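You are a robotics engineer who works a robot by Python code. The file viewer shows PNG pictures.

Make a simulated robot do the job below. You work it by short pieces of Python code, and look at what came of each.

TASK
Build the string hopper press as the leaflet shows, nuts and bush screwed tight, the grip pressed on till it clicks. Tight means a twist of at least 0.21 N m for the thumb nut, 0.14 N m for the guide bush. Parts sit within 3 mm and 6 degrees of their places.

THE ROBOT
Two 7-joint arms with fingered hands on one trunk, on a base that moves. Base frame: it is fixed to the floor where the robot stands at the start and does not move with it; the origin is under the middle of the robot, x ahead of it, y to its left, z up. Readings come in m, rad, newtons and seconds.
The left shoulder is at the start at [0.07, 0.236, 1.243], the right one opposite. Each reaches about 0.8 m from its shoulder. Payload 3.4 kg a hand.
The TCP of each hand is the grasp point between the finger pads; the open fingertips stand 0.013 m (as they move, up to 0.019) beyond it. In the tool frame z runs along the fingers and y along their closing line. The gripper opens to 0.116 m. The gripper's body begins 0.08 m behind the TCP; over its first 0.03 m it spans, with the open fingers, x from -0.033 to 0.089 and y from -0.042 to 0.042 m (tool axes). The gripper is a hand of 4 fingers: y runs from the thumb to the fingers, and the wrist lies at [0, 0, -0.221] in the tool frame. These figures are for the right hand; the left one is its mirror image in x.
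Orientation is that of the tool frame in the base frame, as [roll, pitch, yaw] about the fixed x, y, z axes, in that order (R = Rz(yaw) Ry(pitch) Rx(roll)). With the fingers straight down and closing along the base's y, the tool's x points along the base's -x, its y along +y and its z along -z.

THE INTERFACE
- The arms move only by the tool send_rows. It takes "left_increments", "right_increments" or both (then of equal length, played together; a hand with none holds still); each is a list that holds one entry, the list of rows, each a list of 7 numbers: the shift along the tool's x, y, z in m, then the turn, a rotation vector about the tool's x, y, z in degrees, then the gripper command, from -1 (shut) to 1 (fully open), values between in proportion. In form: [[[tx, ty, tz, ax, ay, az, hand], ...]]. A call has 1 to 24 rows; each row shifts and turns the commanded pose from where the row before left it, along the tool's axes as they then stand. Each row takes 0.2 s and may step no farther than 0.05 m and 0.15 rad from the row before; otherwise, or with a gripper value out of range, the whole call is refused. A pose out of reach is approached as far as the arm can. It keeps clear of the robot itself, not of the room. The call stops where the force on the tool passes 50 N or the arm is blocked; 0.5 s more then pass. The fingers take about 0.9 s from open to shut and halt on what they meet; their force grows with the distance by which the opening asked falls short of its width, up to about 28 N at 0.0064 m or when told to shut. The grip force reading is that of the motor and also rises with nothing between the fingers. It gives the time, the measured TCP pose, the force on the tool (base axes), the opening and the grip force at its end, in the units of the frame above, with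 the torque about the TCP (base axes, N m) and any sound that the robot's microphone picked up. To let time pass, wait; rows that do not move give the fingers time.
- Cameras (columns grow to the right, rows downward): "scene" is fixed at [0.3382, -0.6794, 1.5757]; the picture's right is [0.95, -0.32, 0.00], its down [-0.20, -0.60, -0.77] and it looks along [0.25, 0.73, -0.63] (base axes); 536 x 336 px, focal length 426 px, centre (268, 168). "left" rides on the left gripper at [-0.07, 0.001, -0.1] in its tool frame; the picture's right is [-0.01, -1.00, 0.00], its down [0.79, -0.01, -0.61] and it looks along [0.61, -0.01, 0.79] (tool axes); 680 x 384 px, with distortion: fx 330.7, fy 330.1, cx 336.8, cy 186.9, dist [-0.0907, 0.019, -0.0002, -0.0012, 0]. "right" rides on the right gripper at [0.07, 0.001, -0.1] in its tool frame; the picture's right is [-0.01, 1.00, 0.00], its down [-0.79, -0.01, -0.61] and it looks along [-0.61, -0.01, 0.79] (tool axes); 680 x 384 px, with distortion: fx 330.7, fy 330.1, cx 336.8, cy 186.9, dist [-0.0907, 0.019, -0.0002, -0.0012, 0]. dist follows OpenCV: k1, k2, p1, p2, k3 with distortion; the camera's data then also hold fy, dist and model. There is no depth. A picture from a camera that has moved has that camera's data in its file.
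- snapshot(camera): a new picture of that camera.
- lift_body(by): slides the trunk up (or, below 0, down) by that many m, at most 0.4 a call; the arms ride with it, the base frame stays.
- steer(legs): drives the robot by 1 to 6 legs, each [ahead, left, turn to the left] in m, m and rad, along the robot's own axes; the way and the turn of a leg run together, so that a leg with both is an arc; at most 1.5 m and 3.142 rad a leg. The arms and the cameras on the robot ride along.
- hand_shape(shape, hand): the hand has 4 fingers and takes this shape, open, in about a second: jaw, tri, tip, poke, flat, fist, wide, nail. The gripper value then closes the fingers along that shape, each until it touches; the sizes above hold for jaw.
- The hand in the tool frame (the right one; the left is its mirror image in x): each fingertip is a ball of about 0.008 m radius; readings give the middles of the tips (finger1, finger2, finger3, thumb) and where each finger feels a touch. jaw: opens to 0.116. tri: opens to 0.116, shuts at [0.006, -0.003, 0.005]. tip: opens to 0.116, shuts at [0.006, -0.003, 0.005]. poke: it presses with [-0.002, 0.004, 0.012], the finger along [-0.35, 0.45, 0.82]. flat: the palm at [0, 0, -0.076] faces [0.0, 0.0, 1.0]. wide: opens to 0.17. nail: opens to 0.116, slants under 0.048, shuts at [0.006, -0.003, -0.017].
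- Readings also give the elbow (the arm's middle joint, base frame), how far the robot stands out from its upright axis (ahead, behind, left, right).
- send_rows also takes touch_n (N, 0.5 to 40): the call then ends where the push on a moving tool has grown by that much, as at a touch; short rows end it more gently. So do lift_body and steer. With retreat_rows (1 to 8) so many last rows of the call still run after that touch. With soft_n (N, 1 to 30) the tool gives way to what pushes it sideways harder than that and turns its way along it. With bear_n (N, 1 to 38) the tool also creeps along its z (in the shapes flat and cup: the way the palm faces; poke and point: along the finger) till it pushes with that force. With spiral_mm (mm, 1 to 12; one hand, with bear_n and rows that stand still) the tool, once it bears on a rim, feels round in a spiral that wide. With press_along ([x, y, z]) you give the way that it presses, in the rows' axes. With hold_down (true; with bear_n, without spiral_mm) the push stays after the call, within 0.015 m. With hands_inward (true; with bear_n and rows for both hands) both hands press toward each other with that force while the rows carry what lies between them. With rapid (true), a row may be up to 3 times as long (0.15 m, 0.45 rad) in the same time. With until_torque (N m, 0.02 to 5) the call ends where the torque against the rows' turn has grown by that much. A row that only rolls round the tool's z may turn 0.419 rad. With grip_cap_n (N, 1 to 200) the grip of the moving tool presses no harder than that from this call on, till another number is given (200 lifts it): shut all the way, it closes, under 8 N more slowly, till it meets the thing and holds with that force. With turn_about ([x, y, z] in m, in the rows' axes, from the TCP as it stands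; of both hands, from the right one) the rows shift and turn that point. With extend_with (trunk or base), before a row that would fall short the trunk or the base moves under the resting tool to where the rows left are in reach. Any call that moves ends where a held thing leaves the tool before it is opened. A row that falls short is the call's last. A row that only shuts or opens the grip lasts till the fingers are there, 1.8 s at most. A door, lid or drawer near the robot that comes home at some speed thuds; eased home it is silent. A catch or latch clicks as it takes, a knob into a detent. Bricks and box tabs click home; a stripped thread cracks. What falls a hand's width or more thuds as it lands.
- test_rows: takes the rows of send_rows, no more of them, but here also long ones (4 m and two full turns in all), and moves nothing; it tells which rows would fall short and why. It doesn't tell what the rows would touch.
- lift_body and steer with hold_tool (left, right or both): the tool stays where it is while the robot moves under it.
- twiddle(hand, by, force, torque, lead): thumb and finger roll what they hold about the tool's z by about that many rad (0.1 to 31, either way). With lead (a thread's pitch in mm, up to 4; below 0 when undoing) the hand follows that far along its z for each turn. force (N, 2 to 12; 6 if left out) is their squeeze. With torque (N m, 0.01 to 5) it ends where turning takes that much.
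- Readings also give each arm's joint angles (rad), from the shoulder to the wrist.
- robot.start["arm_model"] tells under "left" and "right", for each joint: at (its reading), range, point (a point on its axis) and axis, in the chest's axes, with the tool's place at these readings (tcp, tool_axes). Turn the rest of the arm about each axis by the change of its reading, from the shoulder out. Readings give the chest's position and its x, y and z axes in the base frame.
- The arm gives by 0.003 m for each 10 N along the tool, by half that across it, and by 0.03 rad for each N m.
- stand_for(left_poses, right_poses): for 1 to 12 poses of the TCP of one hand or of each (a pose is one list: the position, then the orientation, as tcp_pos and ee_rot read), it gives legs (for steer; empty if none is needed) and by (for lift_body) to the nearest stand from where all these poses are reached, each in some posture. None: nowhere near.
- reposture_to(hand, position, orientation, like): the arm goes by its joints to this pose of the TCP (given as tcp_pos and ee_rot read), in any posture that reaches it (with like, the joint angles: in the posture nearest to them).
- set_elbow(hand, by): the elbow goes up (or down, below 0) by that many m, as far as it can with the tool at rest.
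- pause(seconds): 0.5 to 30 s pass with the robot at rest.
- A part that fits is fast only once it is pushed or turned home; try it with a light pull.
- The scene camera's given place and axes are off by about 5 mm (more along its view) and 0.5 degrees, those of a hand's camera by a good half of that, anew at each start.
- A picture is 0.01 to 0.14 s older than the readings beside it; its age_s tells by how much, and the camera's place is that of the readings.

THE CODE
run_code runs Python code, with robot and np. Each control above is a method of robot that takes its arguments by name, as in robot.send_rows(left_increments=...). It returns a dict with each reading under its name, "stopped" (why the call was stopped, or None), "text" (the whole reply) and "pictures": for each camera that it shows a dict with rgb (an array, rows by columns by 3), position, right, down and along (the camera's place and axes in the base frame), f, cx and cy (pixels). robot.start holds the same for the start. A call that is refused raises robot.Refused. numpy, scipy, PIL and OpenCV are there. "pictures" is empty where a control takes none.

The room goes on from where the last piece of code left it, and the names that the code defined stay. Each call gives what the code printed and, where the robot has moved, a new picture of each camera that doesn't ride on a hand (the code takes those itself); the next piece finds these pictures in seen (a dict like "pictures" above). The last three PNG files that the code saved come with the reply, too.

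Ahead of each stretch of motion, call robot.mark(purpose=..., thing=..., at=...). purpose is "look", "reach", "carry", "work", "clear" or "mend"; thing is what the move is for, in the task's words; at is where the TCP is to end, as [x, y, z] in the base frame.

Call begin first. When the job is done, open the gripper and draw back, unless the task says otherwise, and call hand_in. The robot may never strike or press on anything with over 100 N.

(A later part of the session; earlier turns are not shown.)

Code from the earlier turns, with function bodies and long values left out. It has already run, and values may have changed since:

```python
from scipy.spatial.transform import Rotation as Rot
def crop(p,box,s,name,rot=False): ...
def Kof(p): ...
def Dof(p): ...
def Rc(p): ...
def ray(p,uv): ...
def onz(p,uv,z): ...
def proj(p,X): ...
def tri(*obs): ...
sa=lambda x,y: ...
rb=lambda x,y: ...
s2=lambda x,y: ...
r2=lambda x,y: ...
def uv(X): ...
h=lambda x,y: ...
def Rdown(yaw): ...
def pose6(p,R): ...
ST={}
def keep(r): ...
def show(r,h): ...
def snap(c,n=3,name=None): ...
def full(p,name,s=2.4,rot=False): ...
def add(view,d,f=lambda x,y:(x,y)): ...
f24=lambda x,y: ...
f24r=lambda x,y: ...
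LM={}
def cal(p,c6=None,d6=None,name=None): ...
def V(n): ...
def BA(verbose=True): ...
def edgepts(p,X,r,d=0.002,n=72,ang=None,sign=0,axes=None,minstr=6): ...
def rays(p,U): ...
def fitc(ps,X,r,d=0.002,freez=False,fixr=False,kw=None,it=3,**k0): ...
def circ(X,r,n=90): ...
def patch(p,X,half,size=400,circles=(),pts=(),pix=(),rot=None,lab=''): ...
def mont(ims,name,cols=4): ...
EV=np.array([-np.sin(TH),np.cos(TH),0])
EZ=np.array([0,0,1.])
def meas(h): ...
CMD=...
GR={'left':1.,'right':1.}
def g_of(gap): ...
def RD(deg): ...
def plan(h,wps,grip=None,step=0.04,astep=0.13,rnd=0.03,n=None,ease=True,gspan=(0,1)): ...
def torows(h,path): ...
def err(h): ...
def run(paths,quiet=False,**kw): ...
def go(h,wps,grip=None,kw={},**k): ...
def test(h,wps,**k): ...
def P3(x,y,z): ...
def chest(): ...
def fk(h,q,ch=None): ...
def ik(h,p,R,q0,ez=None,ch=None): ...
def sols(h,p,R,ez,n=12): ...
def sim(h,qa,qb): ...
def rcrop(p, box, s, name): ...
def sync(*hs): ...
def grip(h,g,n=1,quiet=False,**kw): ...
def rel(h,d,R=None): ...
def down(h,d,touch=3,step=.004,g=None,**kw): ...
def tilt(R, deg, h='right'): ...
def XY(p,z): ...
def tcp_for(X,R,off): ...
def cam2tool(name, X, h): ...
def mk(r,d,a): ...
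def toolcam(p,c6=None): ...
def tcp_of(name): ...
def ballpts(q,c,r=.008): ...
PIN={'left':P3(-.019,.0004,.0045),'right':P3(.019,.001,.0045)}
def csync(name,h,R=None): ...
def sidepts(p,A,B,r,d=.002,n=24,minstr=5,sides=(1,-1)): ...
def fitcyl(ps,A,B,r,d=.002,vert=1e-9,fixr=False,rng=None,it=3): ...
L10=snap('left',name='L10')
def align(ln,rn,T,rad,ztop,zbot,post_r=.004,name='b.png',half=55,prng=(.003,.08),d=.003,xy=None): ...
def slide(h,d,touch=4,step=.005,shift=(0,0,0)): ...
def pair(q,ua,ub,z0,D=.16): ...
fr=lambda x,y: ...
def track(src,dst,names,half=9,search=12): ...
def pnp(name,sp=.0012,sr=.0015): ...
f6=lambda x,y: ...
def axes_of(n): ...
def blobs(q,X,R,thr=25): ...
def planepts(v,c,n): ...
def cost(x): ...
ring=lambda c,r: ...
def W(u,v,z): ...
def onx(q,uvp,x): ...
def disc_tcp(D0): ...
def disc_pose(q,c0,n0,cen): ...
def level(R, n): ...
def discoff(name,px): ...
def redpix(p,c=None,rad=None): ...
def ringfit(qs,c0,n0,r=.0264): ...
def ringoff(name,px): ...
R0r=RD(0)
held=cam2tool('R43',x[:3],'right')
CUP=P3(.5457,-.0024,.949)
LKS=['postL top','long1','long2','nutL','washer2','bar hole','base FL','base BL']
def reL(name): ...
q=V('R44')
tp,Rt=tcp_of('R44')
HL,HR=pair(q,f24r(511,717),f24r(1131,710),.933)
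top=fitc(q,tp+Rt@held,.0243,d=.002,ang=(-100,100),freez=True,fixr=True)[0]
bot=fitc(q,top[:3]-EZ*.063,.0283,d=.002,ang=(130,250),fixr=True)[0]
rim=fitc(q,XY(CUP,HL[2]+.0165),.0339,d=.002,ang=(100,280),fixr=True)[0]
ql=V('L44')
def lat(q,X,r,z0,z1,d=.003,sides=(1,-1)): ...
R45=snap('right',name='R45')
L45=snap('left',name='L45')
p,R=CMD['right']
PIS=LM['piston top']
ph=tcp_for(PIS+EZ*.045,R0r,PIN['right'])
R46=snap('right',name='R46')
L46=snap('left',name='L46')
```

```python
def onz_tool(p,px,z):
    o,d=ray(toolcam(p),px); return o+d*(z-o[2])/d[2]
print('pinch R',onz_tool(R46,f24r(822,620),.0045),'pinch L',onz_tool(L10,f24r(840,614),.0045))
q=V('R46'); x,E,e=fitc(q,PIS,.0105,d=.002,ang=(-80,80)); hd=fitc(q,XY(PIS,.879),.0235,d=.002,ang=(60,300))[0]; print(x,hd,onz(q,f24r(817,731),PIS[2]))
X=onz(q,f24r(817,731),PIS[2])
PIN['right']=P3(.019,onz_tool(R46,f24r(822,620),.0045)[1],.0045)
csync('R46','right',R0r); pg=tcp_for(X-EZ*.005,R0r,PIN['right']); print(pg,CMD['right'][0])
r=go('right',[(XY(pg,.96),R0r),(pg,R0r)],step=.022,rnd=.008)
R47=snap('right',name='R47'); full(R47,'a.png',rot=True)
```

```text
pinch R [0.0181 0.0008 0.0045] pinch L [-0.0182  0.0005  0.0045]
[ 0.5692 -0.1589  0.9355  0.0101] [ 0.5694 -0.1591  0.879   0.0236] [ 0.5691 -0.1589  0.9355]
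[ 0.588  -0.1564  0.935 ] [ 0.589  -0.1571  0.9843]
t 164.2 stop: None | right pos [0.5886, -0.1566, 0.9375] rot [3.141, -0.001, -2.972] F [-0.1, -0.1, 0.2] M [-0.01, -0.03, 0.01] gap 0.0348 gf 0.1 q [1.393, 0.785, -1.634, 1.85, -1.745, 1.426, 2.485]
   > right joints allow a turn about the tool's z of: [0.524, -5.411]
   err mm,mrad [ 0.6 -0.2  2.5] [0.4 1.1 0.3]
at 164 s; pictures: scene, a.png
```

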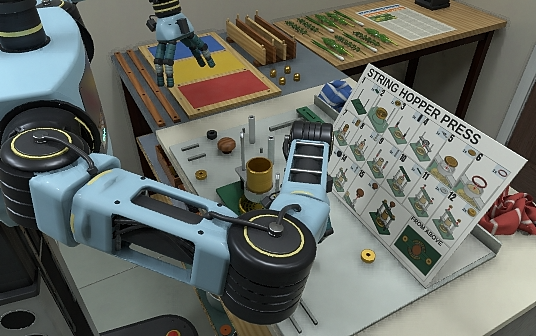

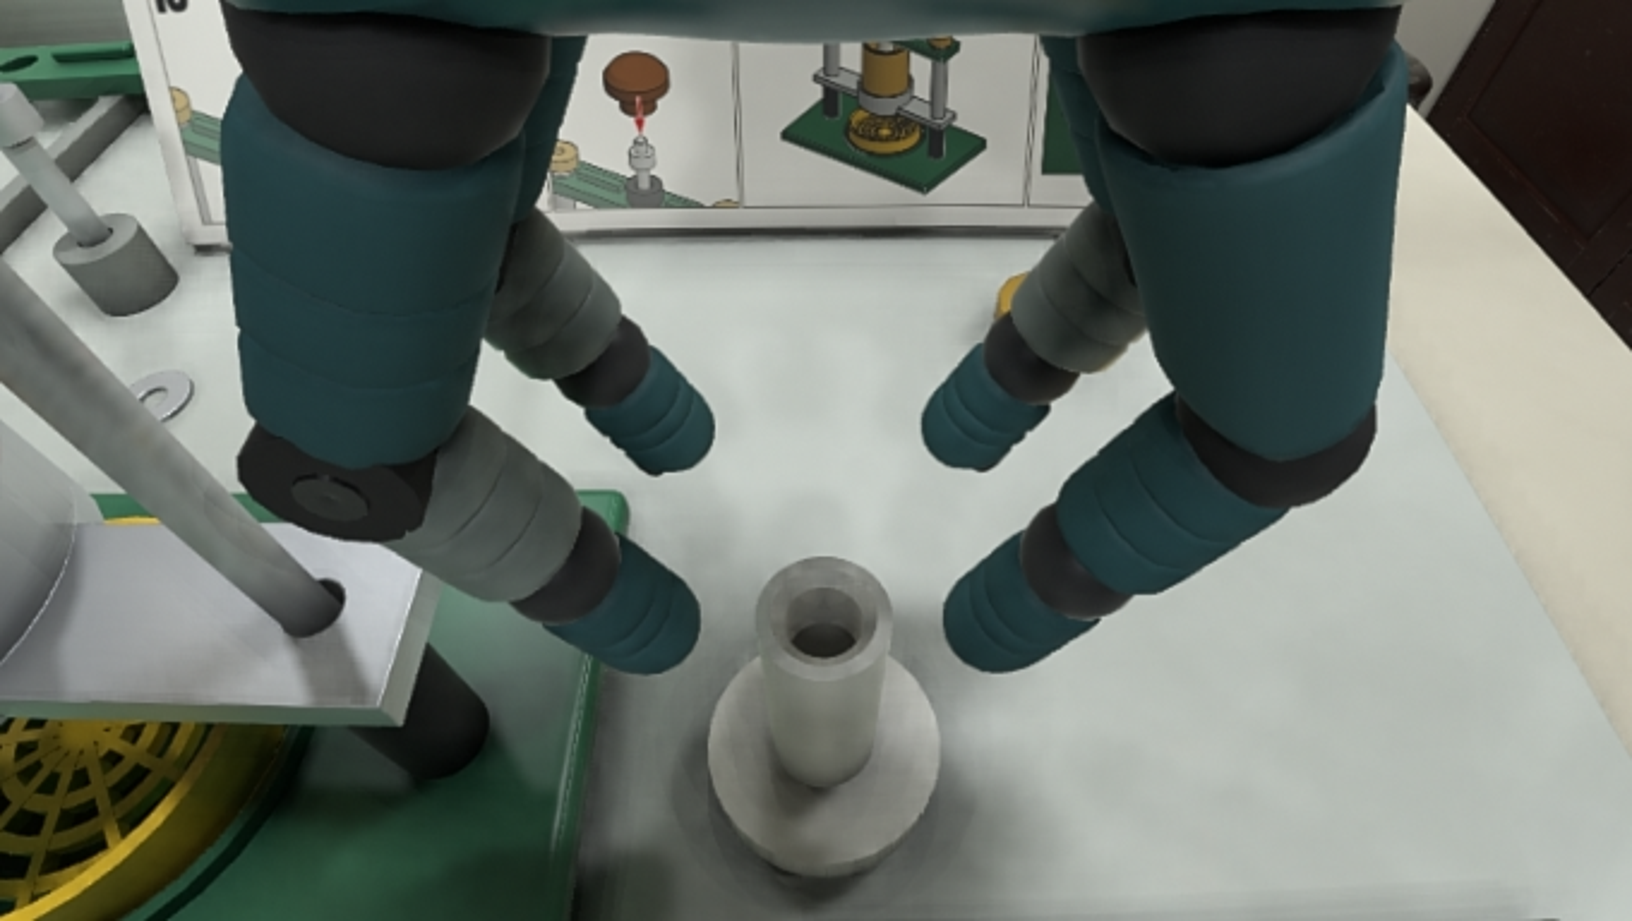

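```python
print(tcp_of('R47')[0],cam2tool('R47',onz(V('R47'),f24r(824,617),PIS[2]),'right'))
p,R=CMD['right']; p=p-EZ*.002
r=run({'right':[(p,R,GR['right']),(p,R,-1),(p,R,-1),(p,R,-1),(p,R,-1)]},grip_cap_n=10); print(r['right_fingertips'])
R48=snap('right',name='R48'); full(R48,'a.png',rot=True)
```

```text
[ 0.5874 -0.1568  0.9357] [0.0198 0.0005 0.0003]
t 166.4 stop: None | right pos [0.5864, -0.1564, 0.934] rot [3.14, -0.001, -2.972] F [0.7, 0.3, 0.2] M [0.01, -0.01, -0.01] gap 0.0083 gf 10.2 q [1.388, 0.785, -1.637, 1.85, -1.751, 1.421, 2.485]
   > right_touch: [[0.0193, 0.0124, 0.0042], -, -, [0.0187, -0.0071, 0.0042]]
   > right joints allow a turn about the tool's z of: [0.524, -5.411]
   err mm,mrad [-1.6  0.   1. ] [1.4 1.3 0.3]
[[0.0195, 0.0186, 0.0054], [-0.0195, 0.0057, 0.0044], [-0.0193, -0.005, 0.0041], [0.0184, -0.013, 0.0037]]
at 166 s; pictures: scene, a.png
```

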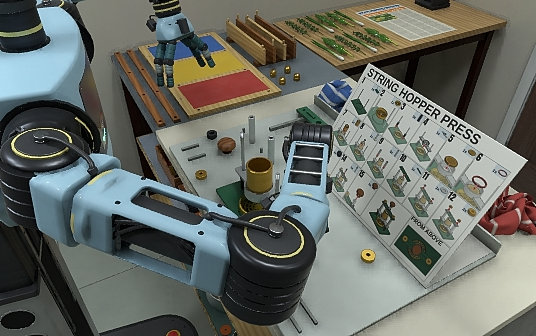

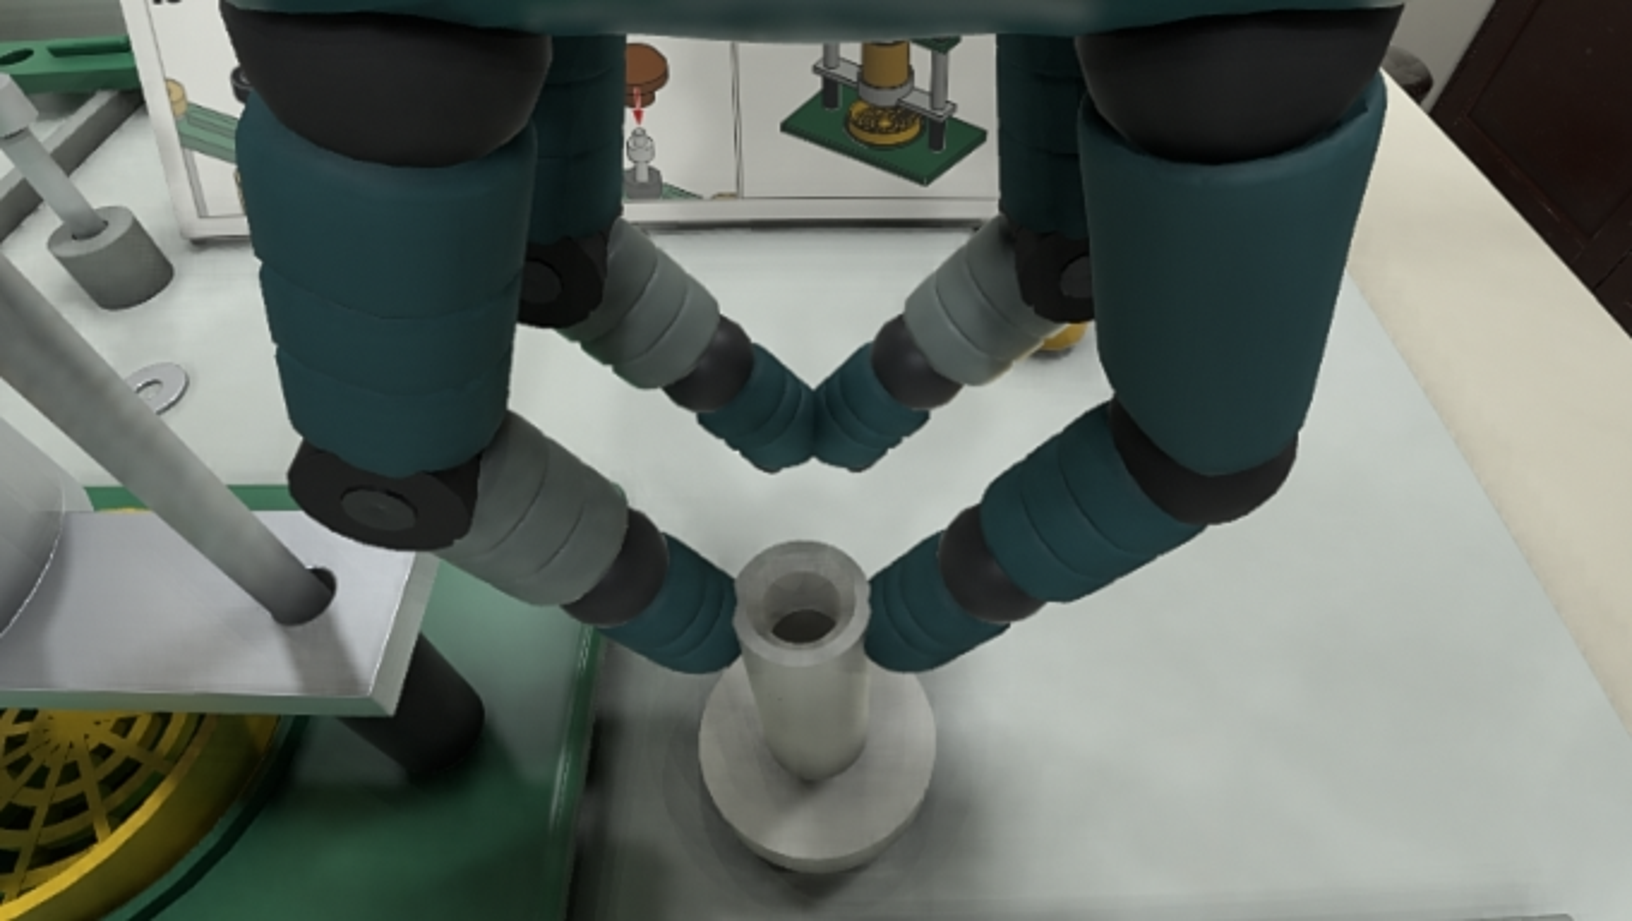

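```python
held=P3(.0195,.002,.07)
ph=tcp_for(XY(CUP,1.0045+.022),R0r,held); p=CMD['right'][0]
robot.mark(purpose='carry',thing='piston',at=list(XY(ph,1.015)))
r=go('right',[(XY(p-EV*.004,1.05),R0r),(XY(p+EV*.01,1.135),R0r),(XY(ph,1.135),R0r),(ph,R0r)],step=.038,rnd=.02)
R49=snap('right',name='R49'); full(R49,'a.png',rot=True); L49=snap('left',name='L49'); rcrop(L49,(780,20,1130,360),8,'b.png')
```

```text
t 169.5 stop: None | right pos [0.5642, -0.0021, 1.0979] rot [3.141, -0.001, -2.972] F [-0.9, -0.3, -0.9] M [-0.01, -0.01, 0.0] gap 0.0084 gf 9.5 q [1.744, 0.319, -1.531, 1.681, -1.396, 1.648, 2.773]
   > right_touch: [[0.0188, 0.0115, 0.0039], -, -, [0.0193, -0.0064, 0.0036]]
   > right joints allow a turn about the tool's z of: [0.175, -5.76]
   err mm,mrad [-1.1 -1.   1.4] [0.4 1.1 0.3]
at 169 s; pictures: scene, a.png, b.png
```

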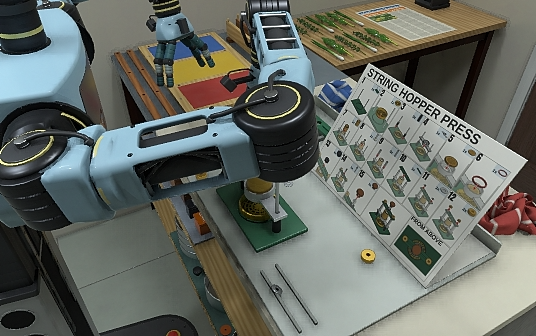

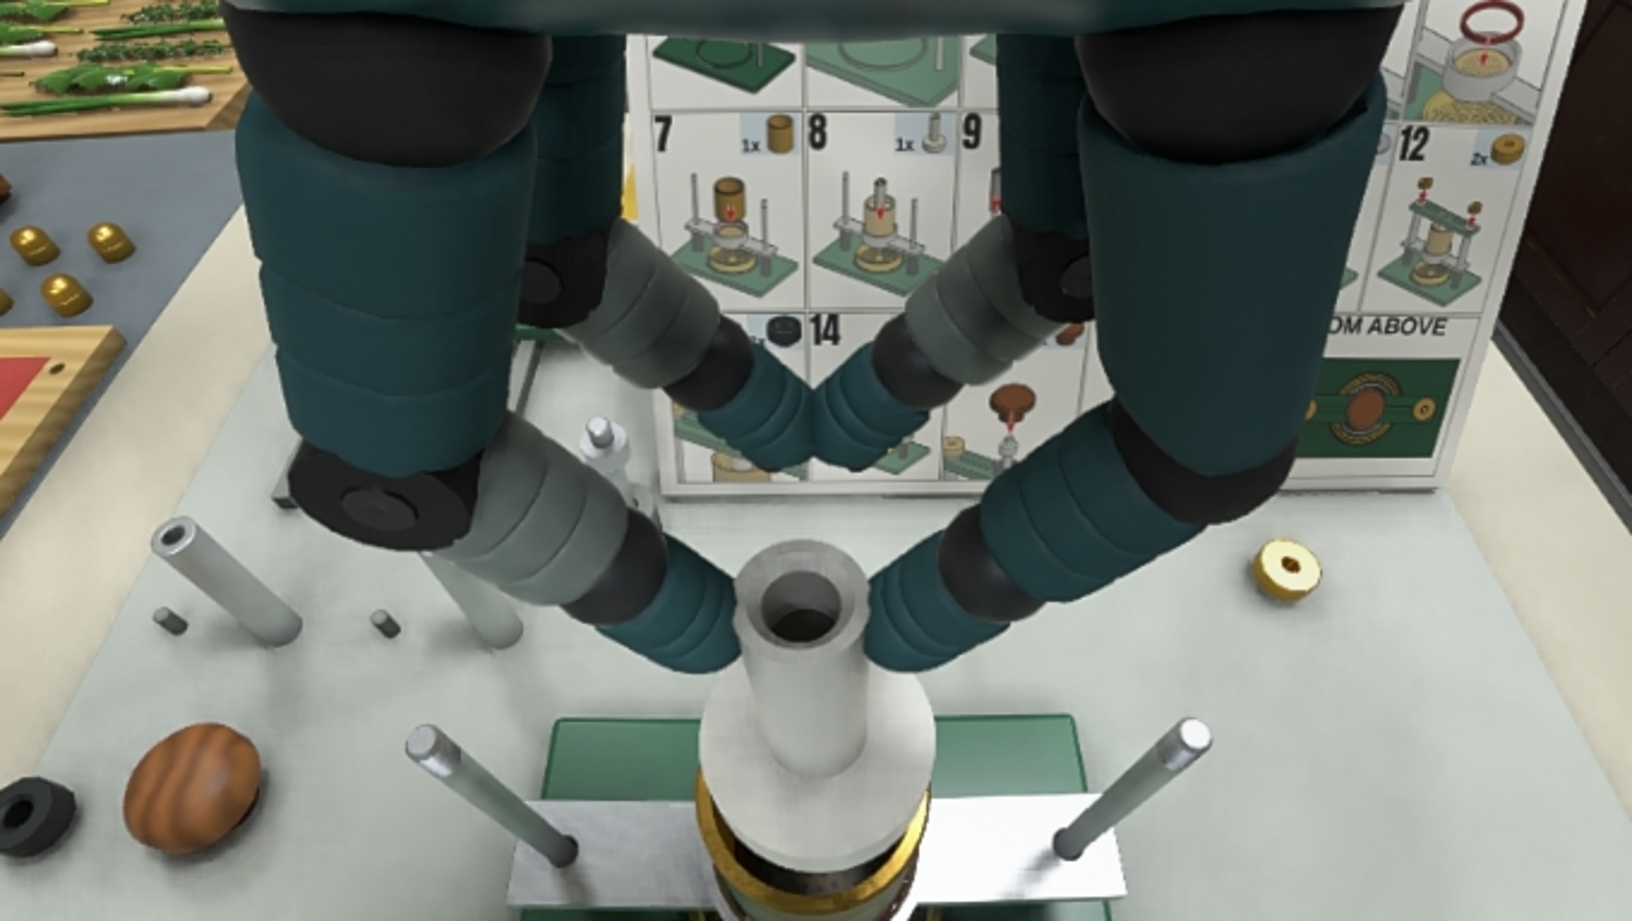

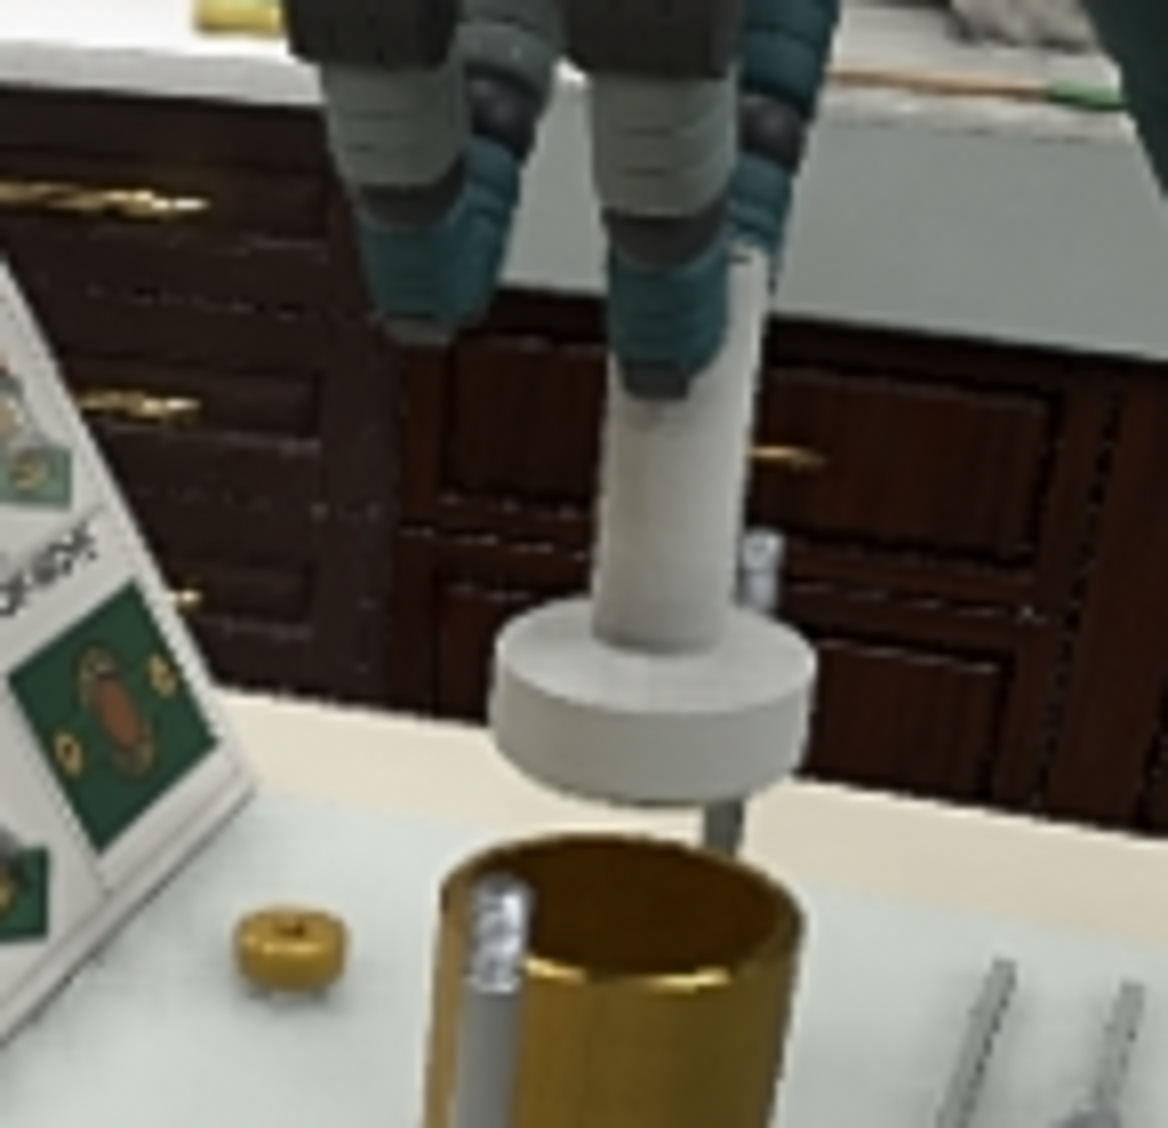

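```python
print(reL('L49'))
add('R49',{'postL top':(420,739),'postR top':(1194,733),'long1':(173,535),'nutR':(1291,564),'bush':(18,813)},f24r); print(pnp('R49'))
q=V('R49'); ql=V('L49'); tp,Rt=tcp_of('R49'); print(tp)
st,E,e=fitcyl([q,ql],XY(CUP,1.045),XY(CUP,1.075),.0101,d=.004,fixr=True,rng=[(0.1,.9),(0,1)]); print('stem',st,e)
top=onz(q,f24r(801,602),tp[2]+.0015); print('top',top)
hd=fitc(q,XY(st[0],tp[2]-.057),.0235,d=.002,ang=(-100,100),fixr=True)[0]; print('head',hd)
br=fitc(q,XY(CUP,1.0045),.0243,d=.002,ang=(130,250),fixr=True)[0]; br2=fitc(q,XY(CUP,1.0045),.0283,d=.002,ang=(100,280),fixr=True)[0];print('barrel',br,br2)
print('left: head',lat(ql,CUP,.0235,1.029,1.038),'barrel',lat(ql,CUP,.028,.985,1.0))
mont([patch(q,CUP+EZ*.08,90,800,circles=[hd,br,br2],pix=E[0][:,:2],rot=True),patch(ql,CUP+EZ*.09,60,800,circles=[hd,br],pix=E[1][:,:2],rot=True)],'a.png',2)
```

```text
(7, (array([ 2.3,  0.5,  0.7,  0.4, -0.3,  0.3]), np.float64(0.8800000000000001)))
(array([ 0.6, -2.7, -1.1,  3. , -0.4, -0.1]), np.float64(0.68))
[ 0.5652 -0.0027  1.0964]
stem (array([ 0.5464, -0.0038,  1.045 ]), array([ 0.5467, -0.0028,  1.075 ]), np.float64(0.010099992982314022)) 0.18947364446515463
top [ 0.5466 -0.0021  1.0979]
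head [ 0.5474 -0.0034  1.0394  0.0235]
barrel [ 0.5461 -0.0028  1.0045  0.0243] [ 0.5461 -0.0028  1.0045  0.0283]
left: head (np.float64(0.2), np.float64(23.55), array([ 0.94,  0.35, -0.  ])) barrel (np.float64(0.7), np.float64(28.29), array([ 0.94,  0.35, -0.  ]))
at 169 s; pictures: a.png
```

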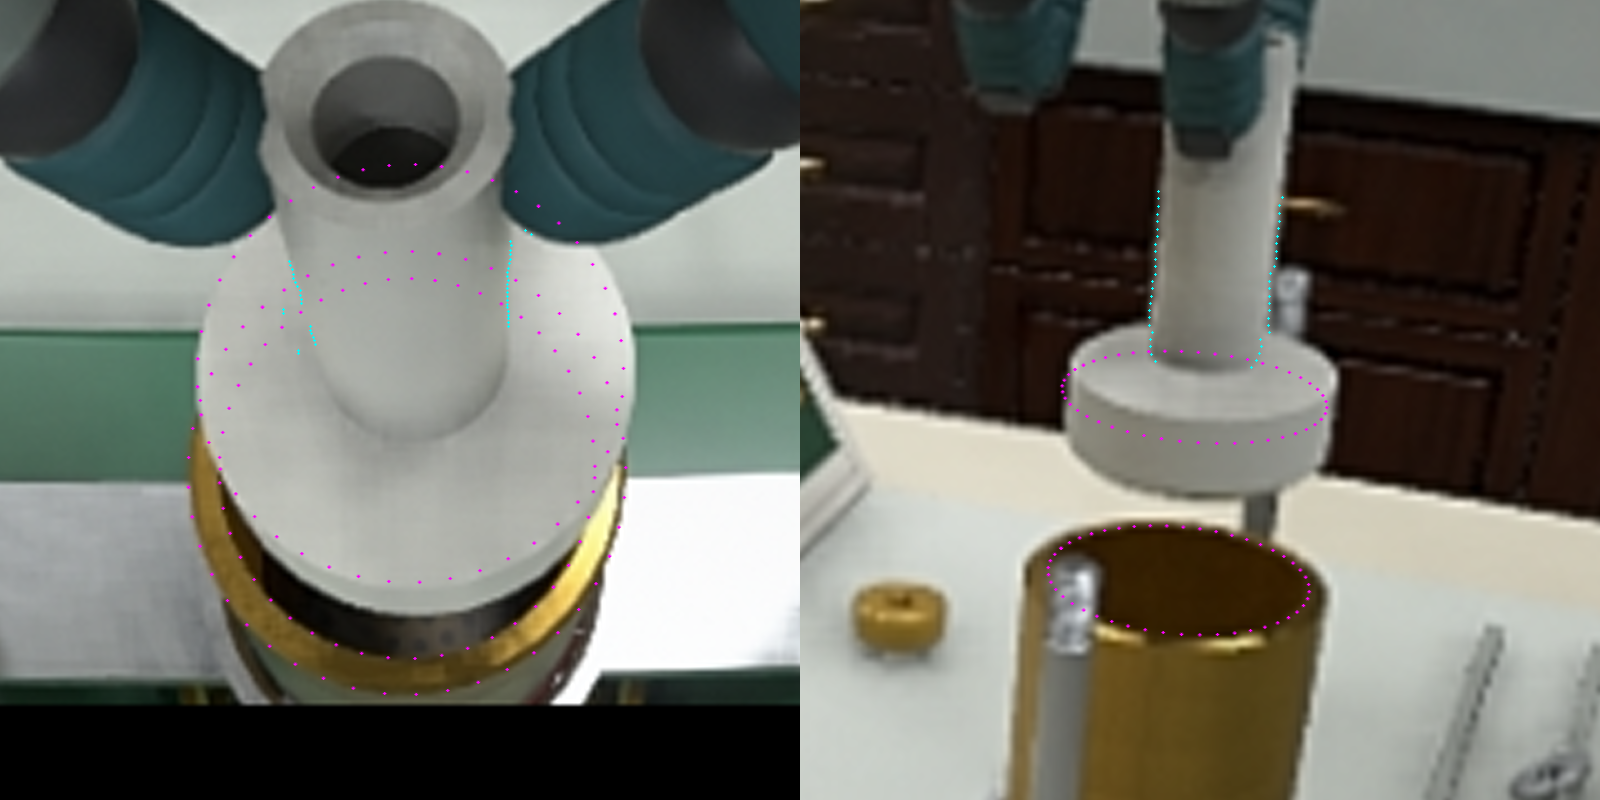

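```python
def turn_about(h,X,rv,shift):
    p,R=CMD[h]; Q=Rot.from_rotvec(rv).as_matrix(); return (X+Q@(p-X)+np.array(shift),Q@R)
Xt=CMD['right'][0]+(top-tp)
w=turn_about('right',Xt,(np.radians(1.8),0,0),(-.0003,-.0007,-.012))
r=go('right',[w,(w[0]-EZ*.006,w[1])],step=.012,rnd=.003)
R50=snap('right',name='R50'); L50=snap('left',name='L50'); print(reL('L50')); q=V('R50'); ql=V('L50')
print('left: head',lat(ql,CUP,.0235,1.013,1.022),'barrel',lat(ql,CUP,.028,.985,1.0))
mont([patch(q,CUP+EZ*.07,90,800,rot=True),patch(ql,CUP+EZ*.08,60,800,rot=True)],'a.png',2)
```

```text
t 170.5 stop: None | right pos [0.5654, -0.0017, 1.0817] rot [3.114, 0.007, -2.971] F [-0.4, -0.1, -1.4] M [-0.01, -0.01, 0.01] gap 0.0084 gf 9.3 q [1.709, 0.349, -1.543, 1.719, -1.428, 1.595, 2.777]
   > right_touch: [[0.0184, 0.0122, 0.0039], -, -, [0.0191, -0.0065, 0.0038]]
   > right joints allow a turn about the tool's z of: [0.175, -5.76]
   err mm,mrad [0.4 0.  3.2] [-3.  -2.3  1.4]
(7, (array([ 2.4,  0.5,  0.5,  0.4, -0.2,  0.4]), np.float64(0.8800000000000001)))
left: head (np.float64(0.39), np.float64(23.33), array([ 0.94,  0.35, -0.  ])) barrel (np.float64(0.64), np.float64(28.21), array([ 0.94,  0.35, -0.  ]))
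at 170 s; pictures: scene, a.png
```

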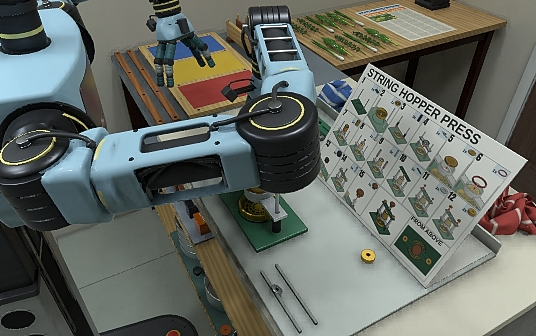

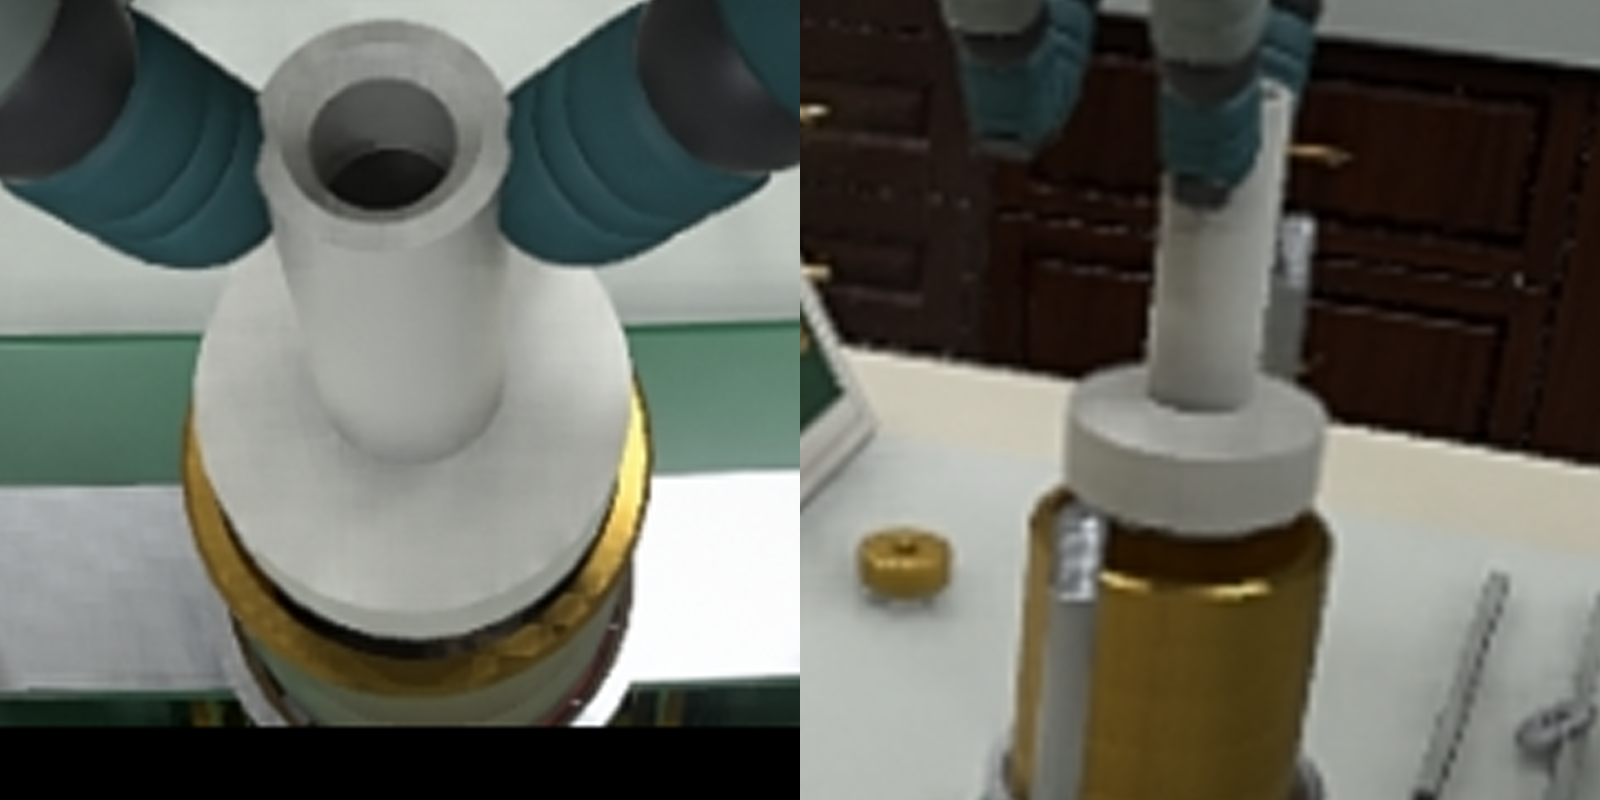

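```python
r=slide('right',.072,touch=3,step=.004,shift=(0,-.0002,0))
R51=snap('right',name='R51'); L51=snap('left',name='L51'); q=V('R51'); ql=V('L51')
mont([patch(q,CUP+EZ*.05,110,800,rot=True),patch(ql,CUP+EZ*.06,60,800,rot=True)],'a.png',2); print(tcp_of('R51')[0])
```

```text
t 175.0 stop: stopped in row 18 (right hand): the force on the tool changed by as much as was asked; the commanded pose now lies on the row's line, as far along as the tool got | right pos [0.5646, -0.003, 1.0094] rot [3.113, 0.005, -2.973] F [0.4, -0.2, -0.2] M [0.0, -0.02, 0.01] gap 0.0078 gf 10.4 q [1.607, 0.347, -1.653, 1.733, -1.545, 1.468, 2.786]
   > right_touch: [[0.0189, 0.0119, 0.0039], -, -, [0.019, -0.0081, 0.0046]]
   > right joints allow a turn about the tool's z of: [0.175, -5.76]
   > stopped in row 18 (right hand): the force on the tool changed by as much as was asked; the commanded pose now lies on the row's line, as far along as the tool got
   err mm,mrad [-0.4 -1.1  2.9] [-2.4 -0.1 -0.6]
[ 0.565  -0.0026  1.0097]
at 175 s; pictures: scene, a.png
```

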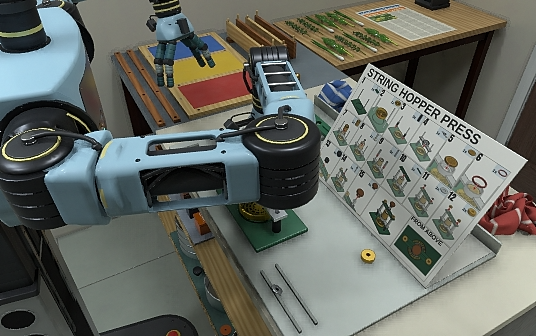

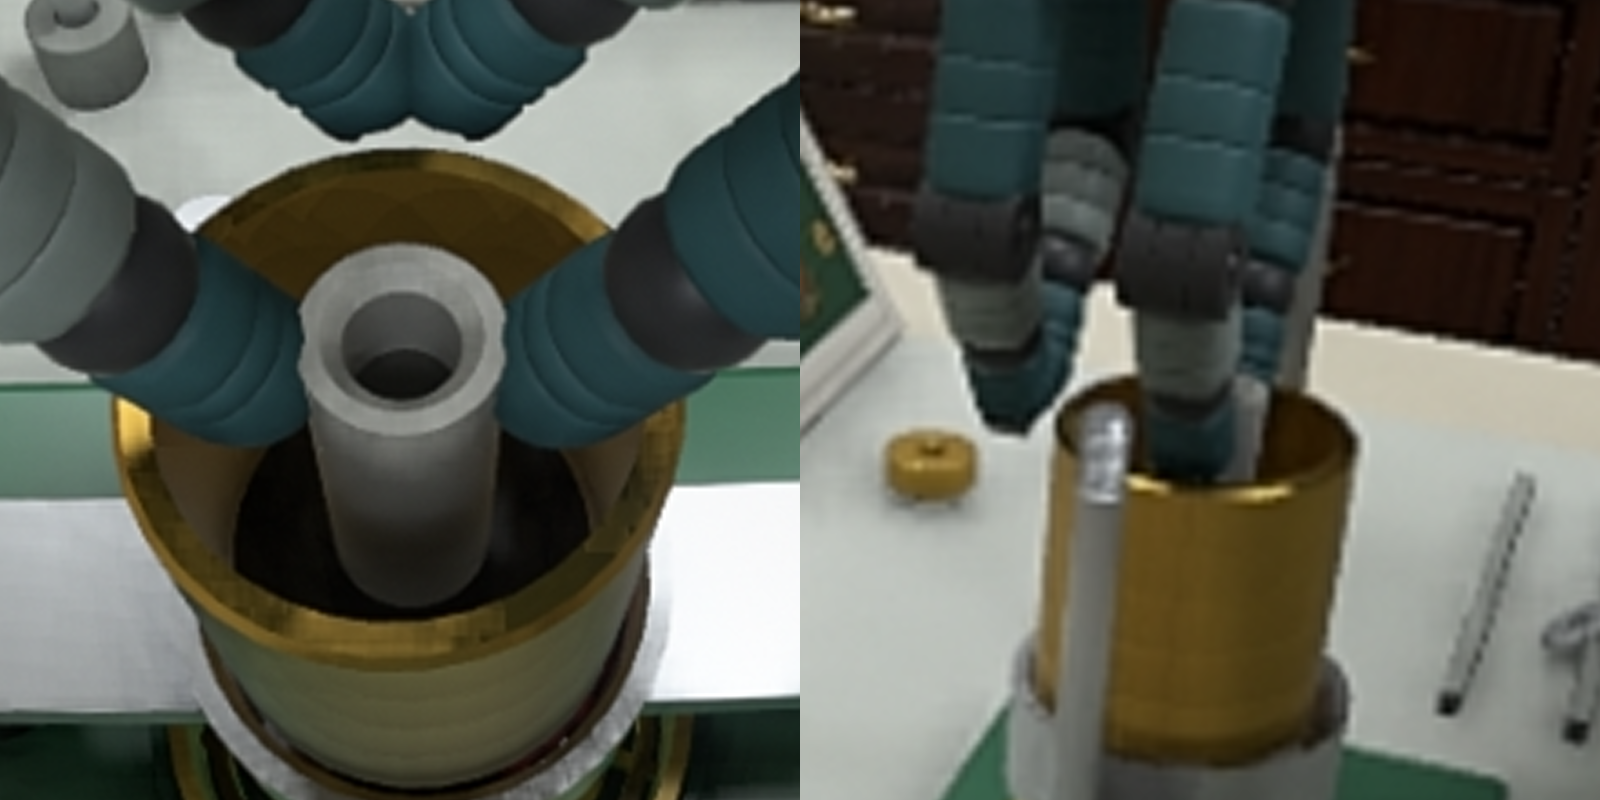

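```python
print(ST['right_finger_gap'],ST['right_fingertips'],ST.get('right_touch'),ST['right_force'],ST['robot x, y, heading'],ST['stands out'],ST['trunk travel left (down, up)'])
pL=snap('left'); pR=snap('right'); pS=snap('scene')
full(pL,'a.png',rot=True); full(pR,'b.png',rot=True); full(pS,'c.png')
```

```text
0.0078 [[0.0184, 0.0166, 0.0051], [-0.0195, 0.0057, 0.0044], [-0.0193, -0.005, 0.0041], [0.0194, -0.0123, 0.0053]] [[0.0189, 0.0119, 0.0039], None, None, [0.019, -0.0081, 0.0046]] [0.4, -0.2, -0.2] [0.1382, -0.0001, 0.003] [0.466, 0.263, 0.578, 0.358] [-0.753, 0.187]
at 175 s; pictures: a.png, b.png, c.png
```

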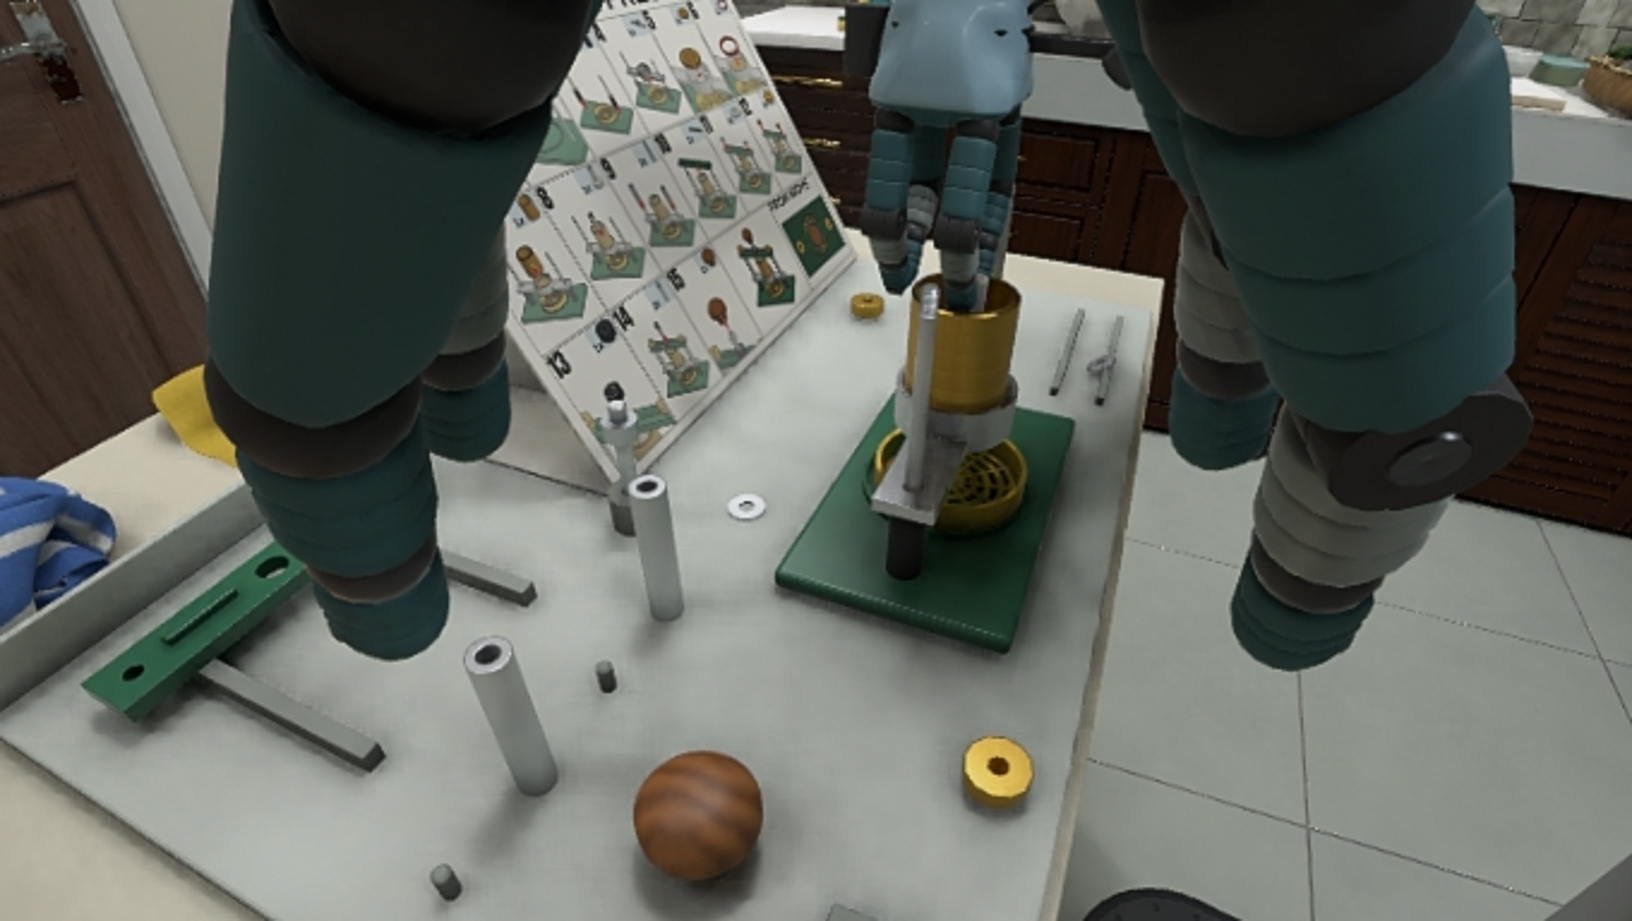

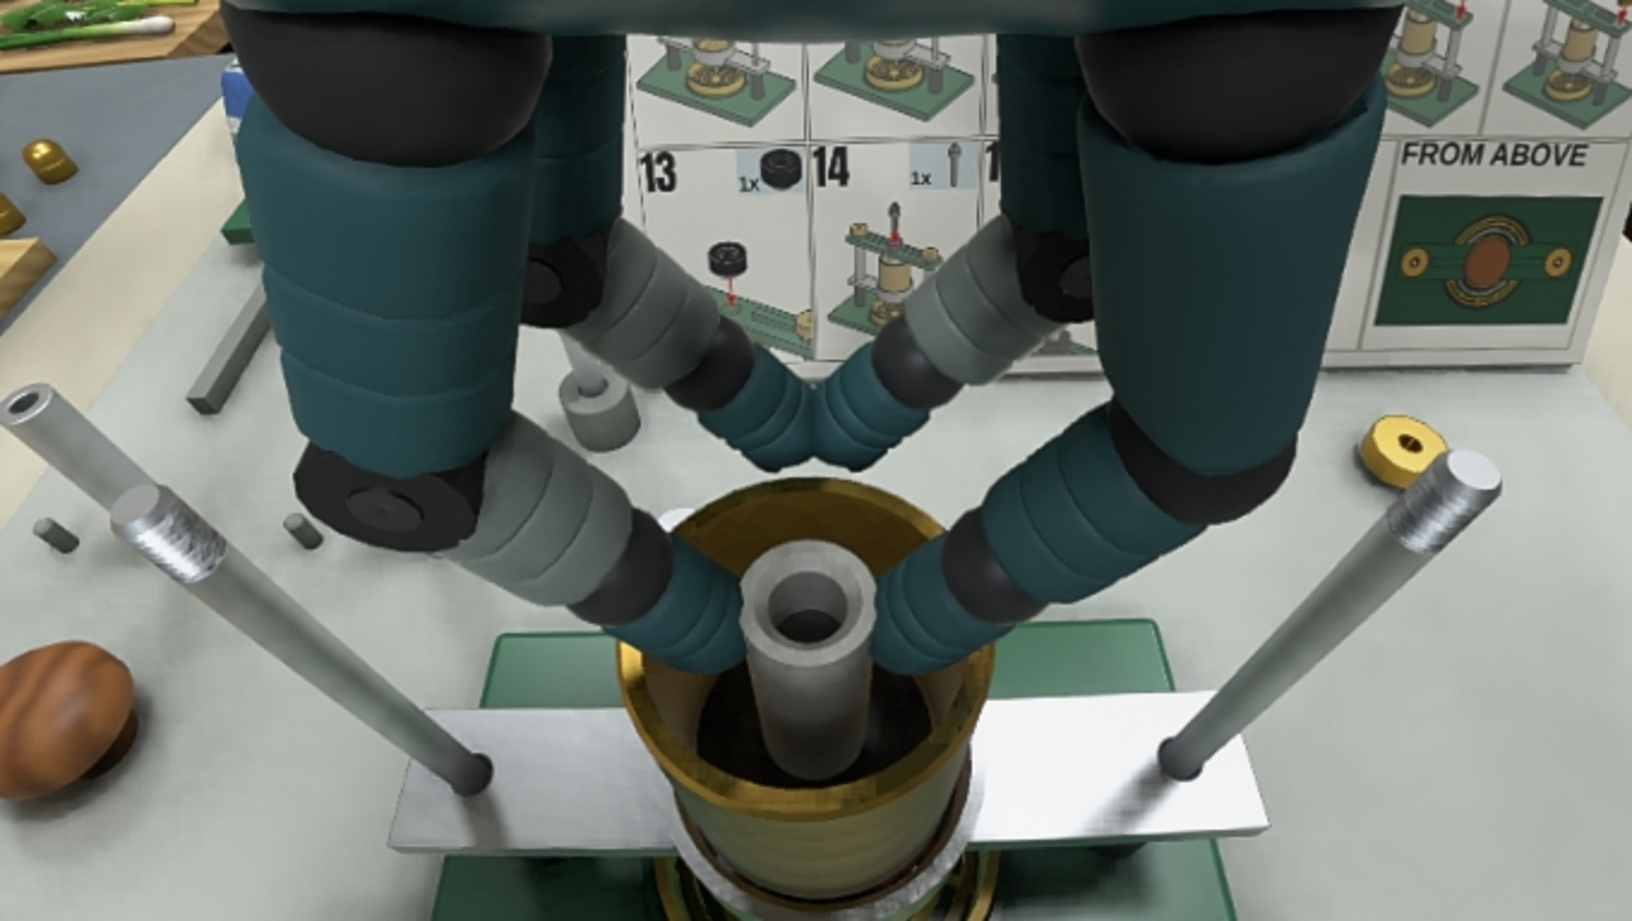

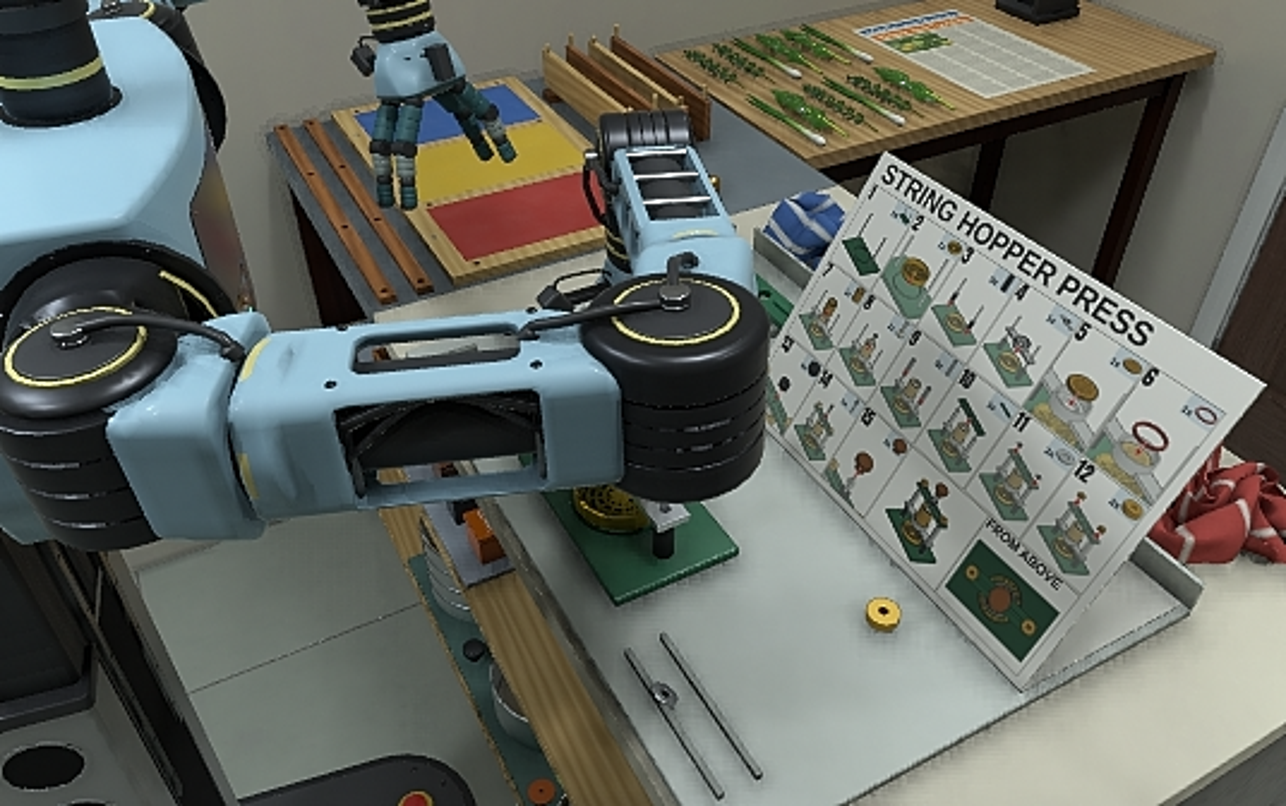

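```python
p,R=CMD['right']
robot.mark(purpose='clear',thing='piston',at=[float(p[0]),float(p[1]),1.085])
g=g_of(0.021)
path=[(p+EZ*0.0005,R,g),(p+EZ*0.002,R,g),(p+EZ*0.006,R,g_of(.025)),(p+EZ*0.016,R,g_of(.03)),(p+EZ*0.036,R0r,g_of(.04)),(p+EZ*0.06,R0r,g_of(.05)),(p+EZ*0.075,R0r,g_of(.06))]
r=run({'right':path})
pR=snap('right',name='R52'); pL=snap('left',name='L52')
print(reL('L52'))
full(pR,'a.png',rot=True)
q=V('L52')
mont([patch(q,P3(.5457,-.0025,.98),60,800,rot=True,circles=[(.5457,-.0025,1.0045,.025),(.5457,-.0025,1.0095,.0085)]),patch(V('R52'),P3(.5457,-.0025,.98),70,800,rot=True,circles=[(.5457,-.0025,1.0045,.025),(.5457,-.0025,1.0095,.0085)])],'b.png',2)
```

```text
t 177.5 stop: None | right pos [0.565, -0.0019, 1.0825] rot [-3.139, 0.002, -2.973] F [-0.3, -0.9, -4.4] M [0.01, -0.06, 0.01] gap 0.0414 gf 0.0 q [1.723, 0.325, -1.557, 1.698, -1.424, 1.613, 2.78]
   > right_touch: [[0.0167, 0.0211, 0.0049], -, -, [0.0189, -0.0277, 0.0062]]
   > right joints allow a turn about the tool's z of: [0.175, -5.76]
   err mm,mrad [ 0.4  1.1 -1.9] [-2.2 -2.4 -0.7]
(7, (array([ 2.3,  0.5,  0.7,  0.4, -0.3,  0.3]), np.float64(0.8400000000000001)))
at 178 s; pictures: scene, a.png, b.png
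```

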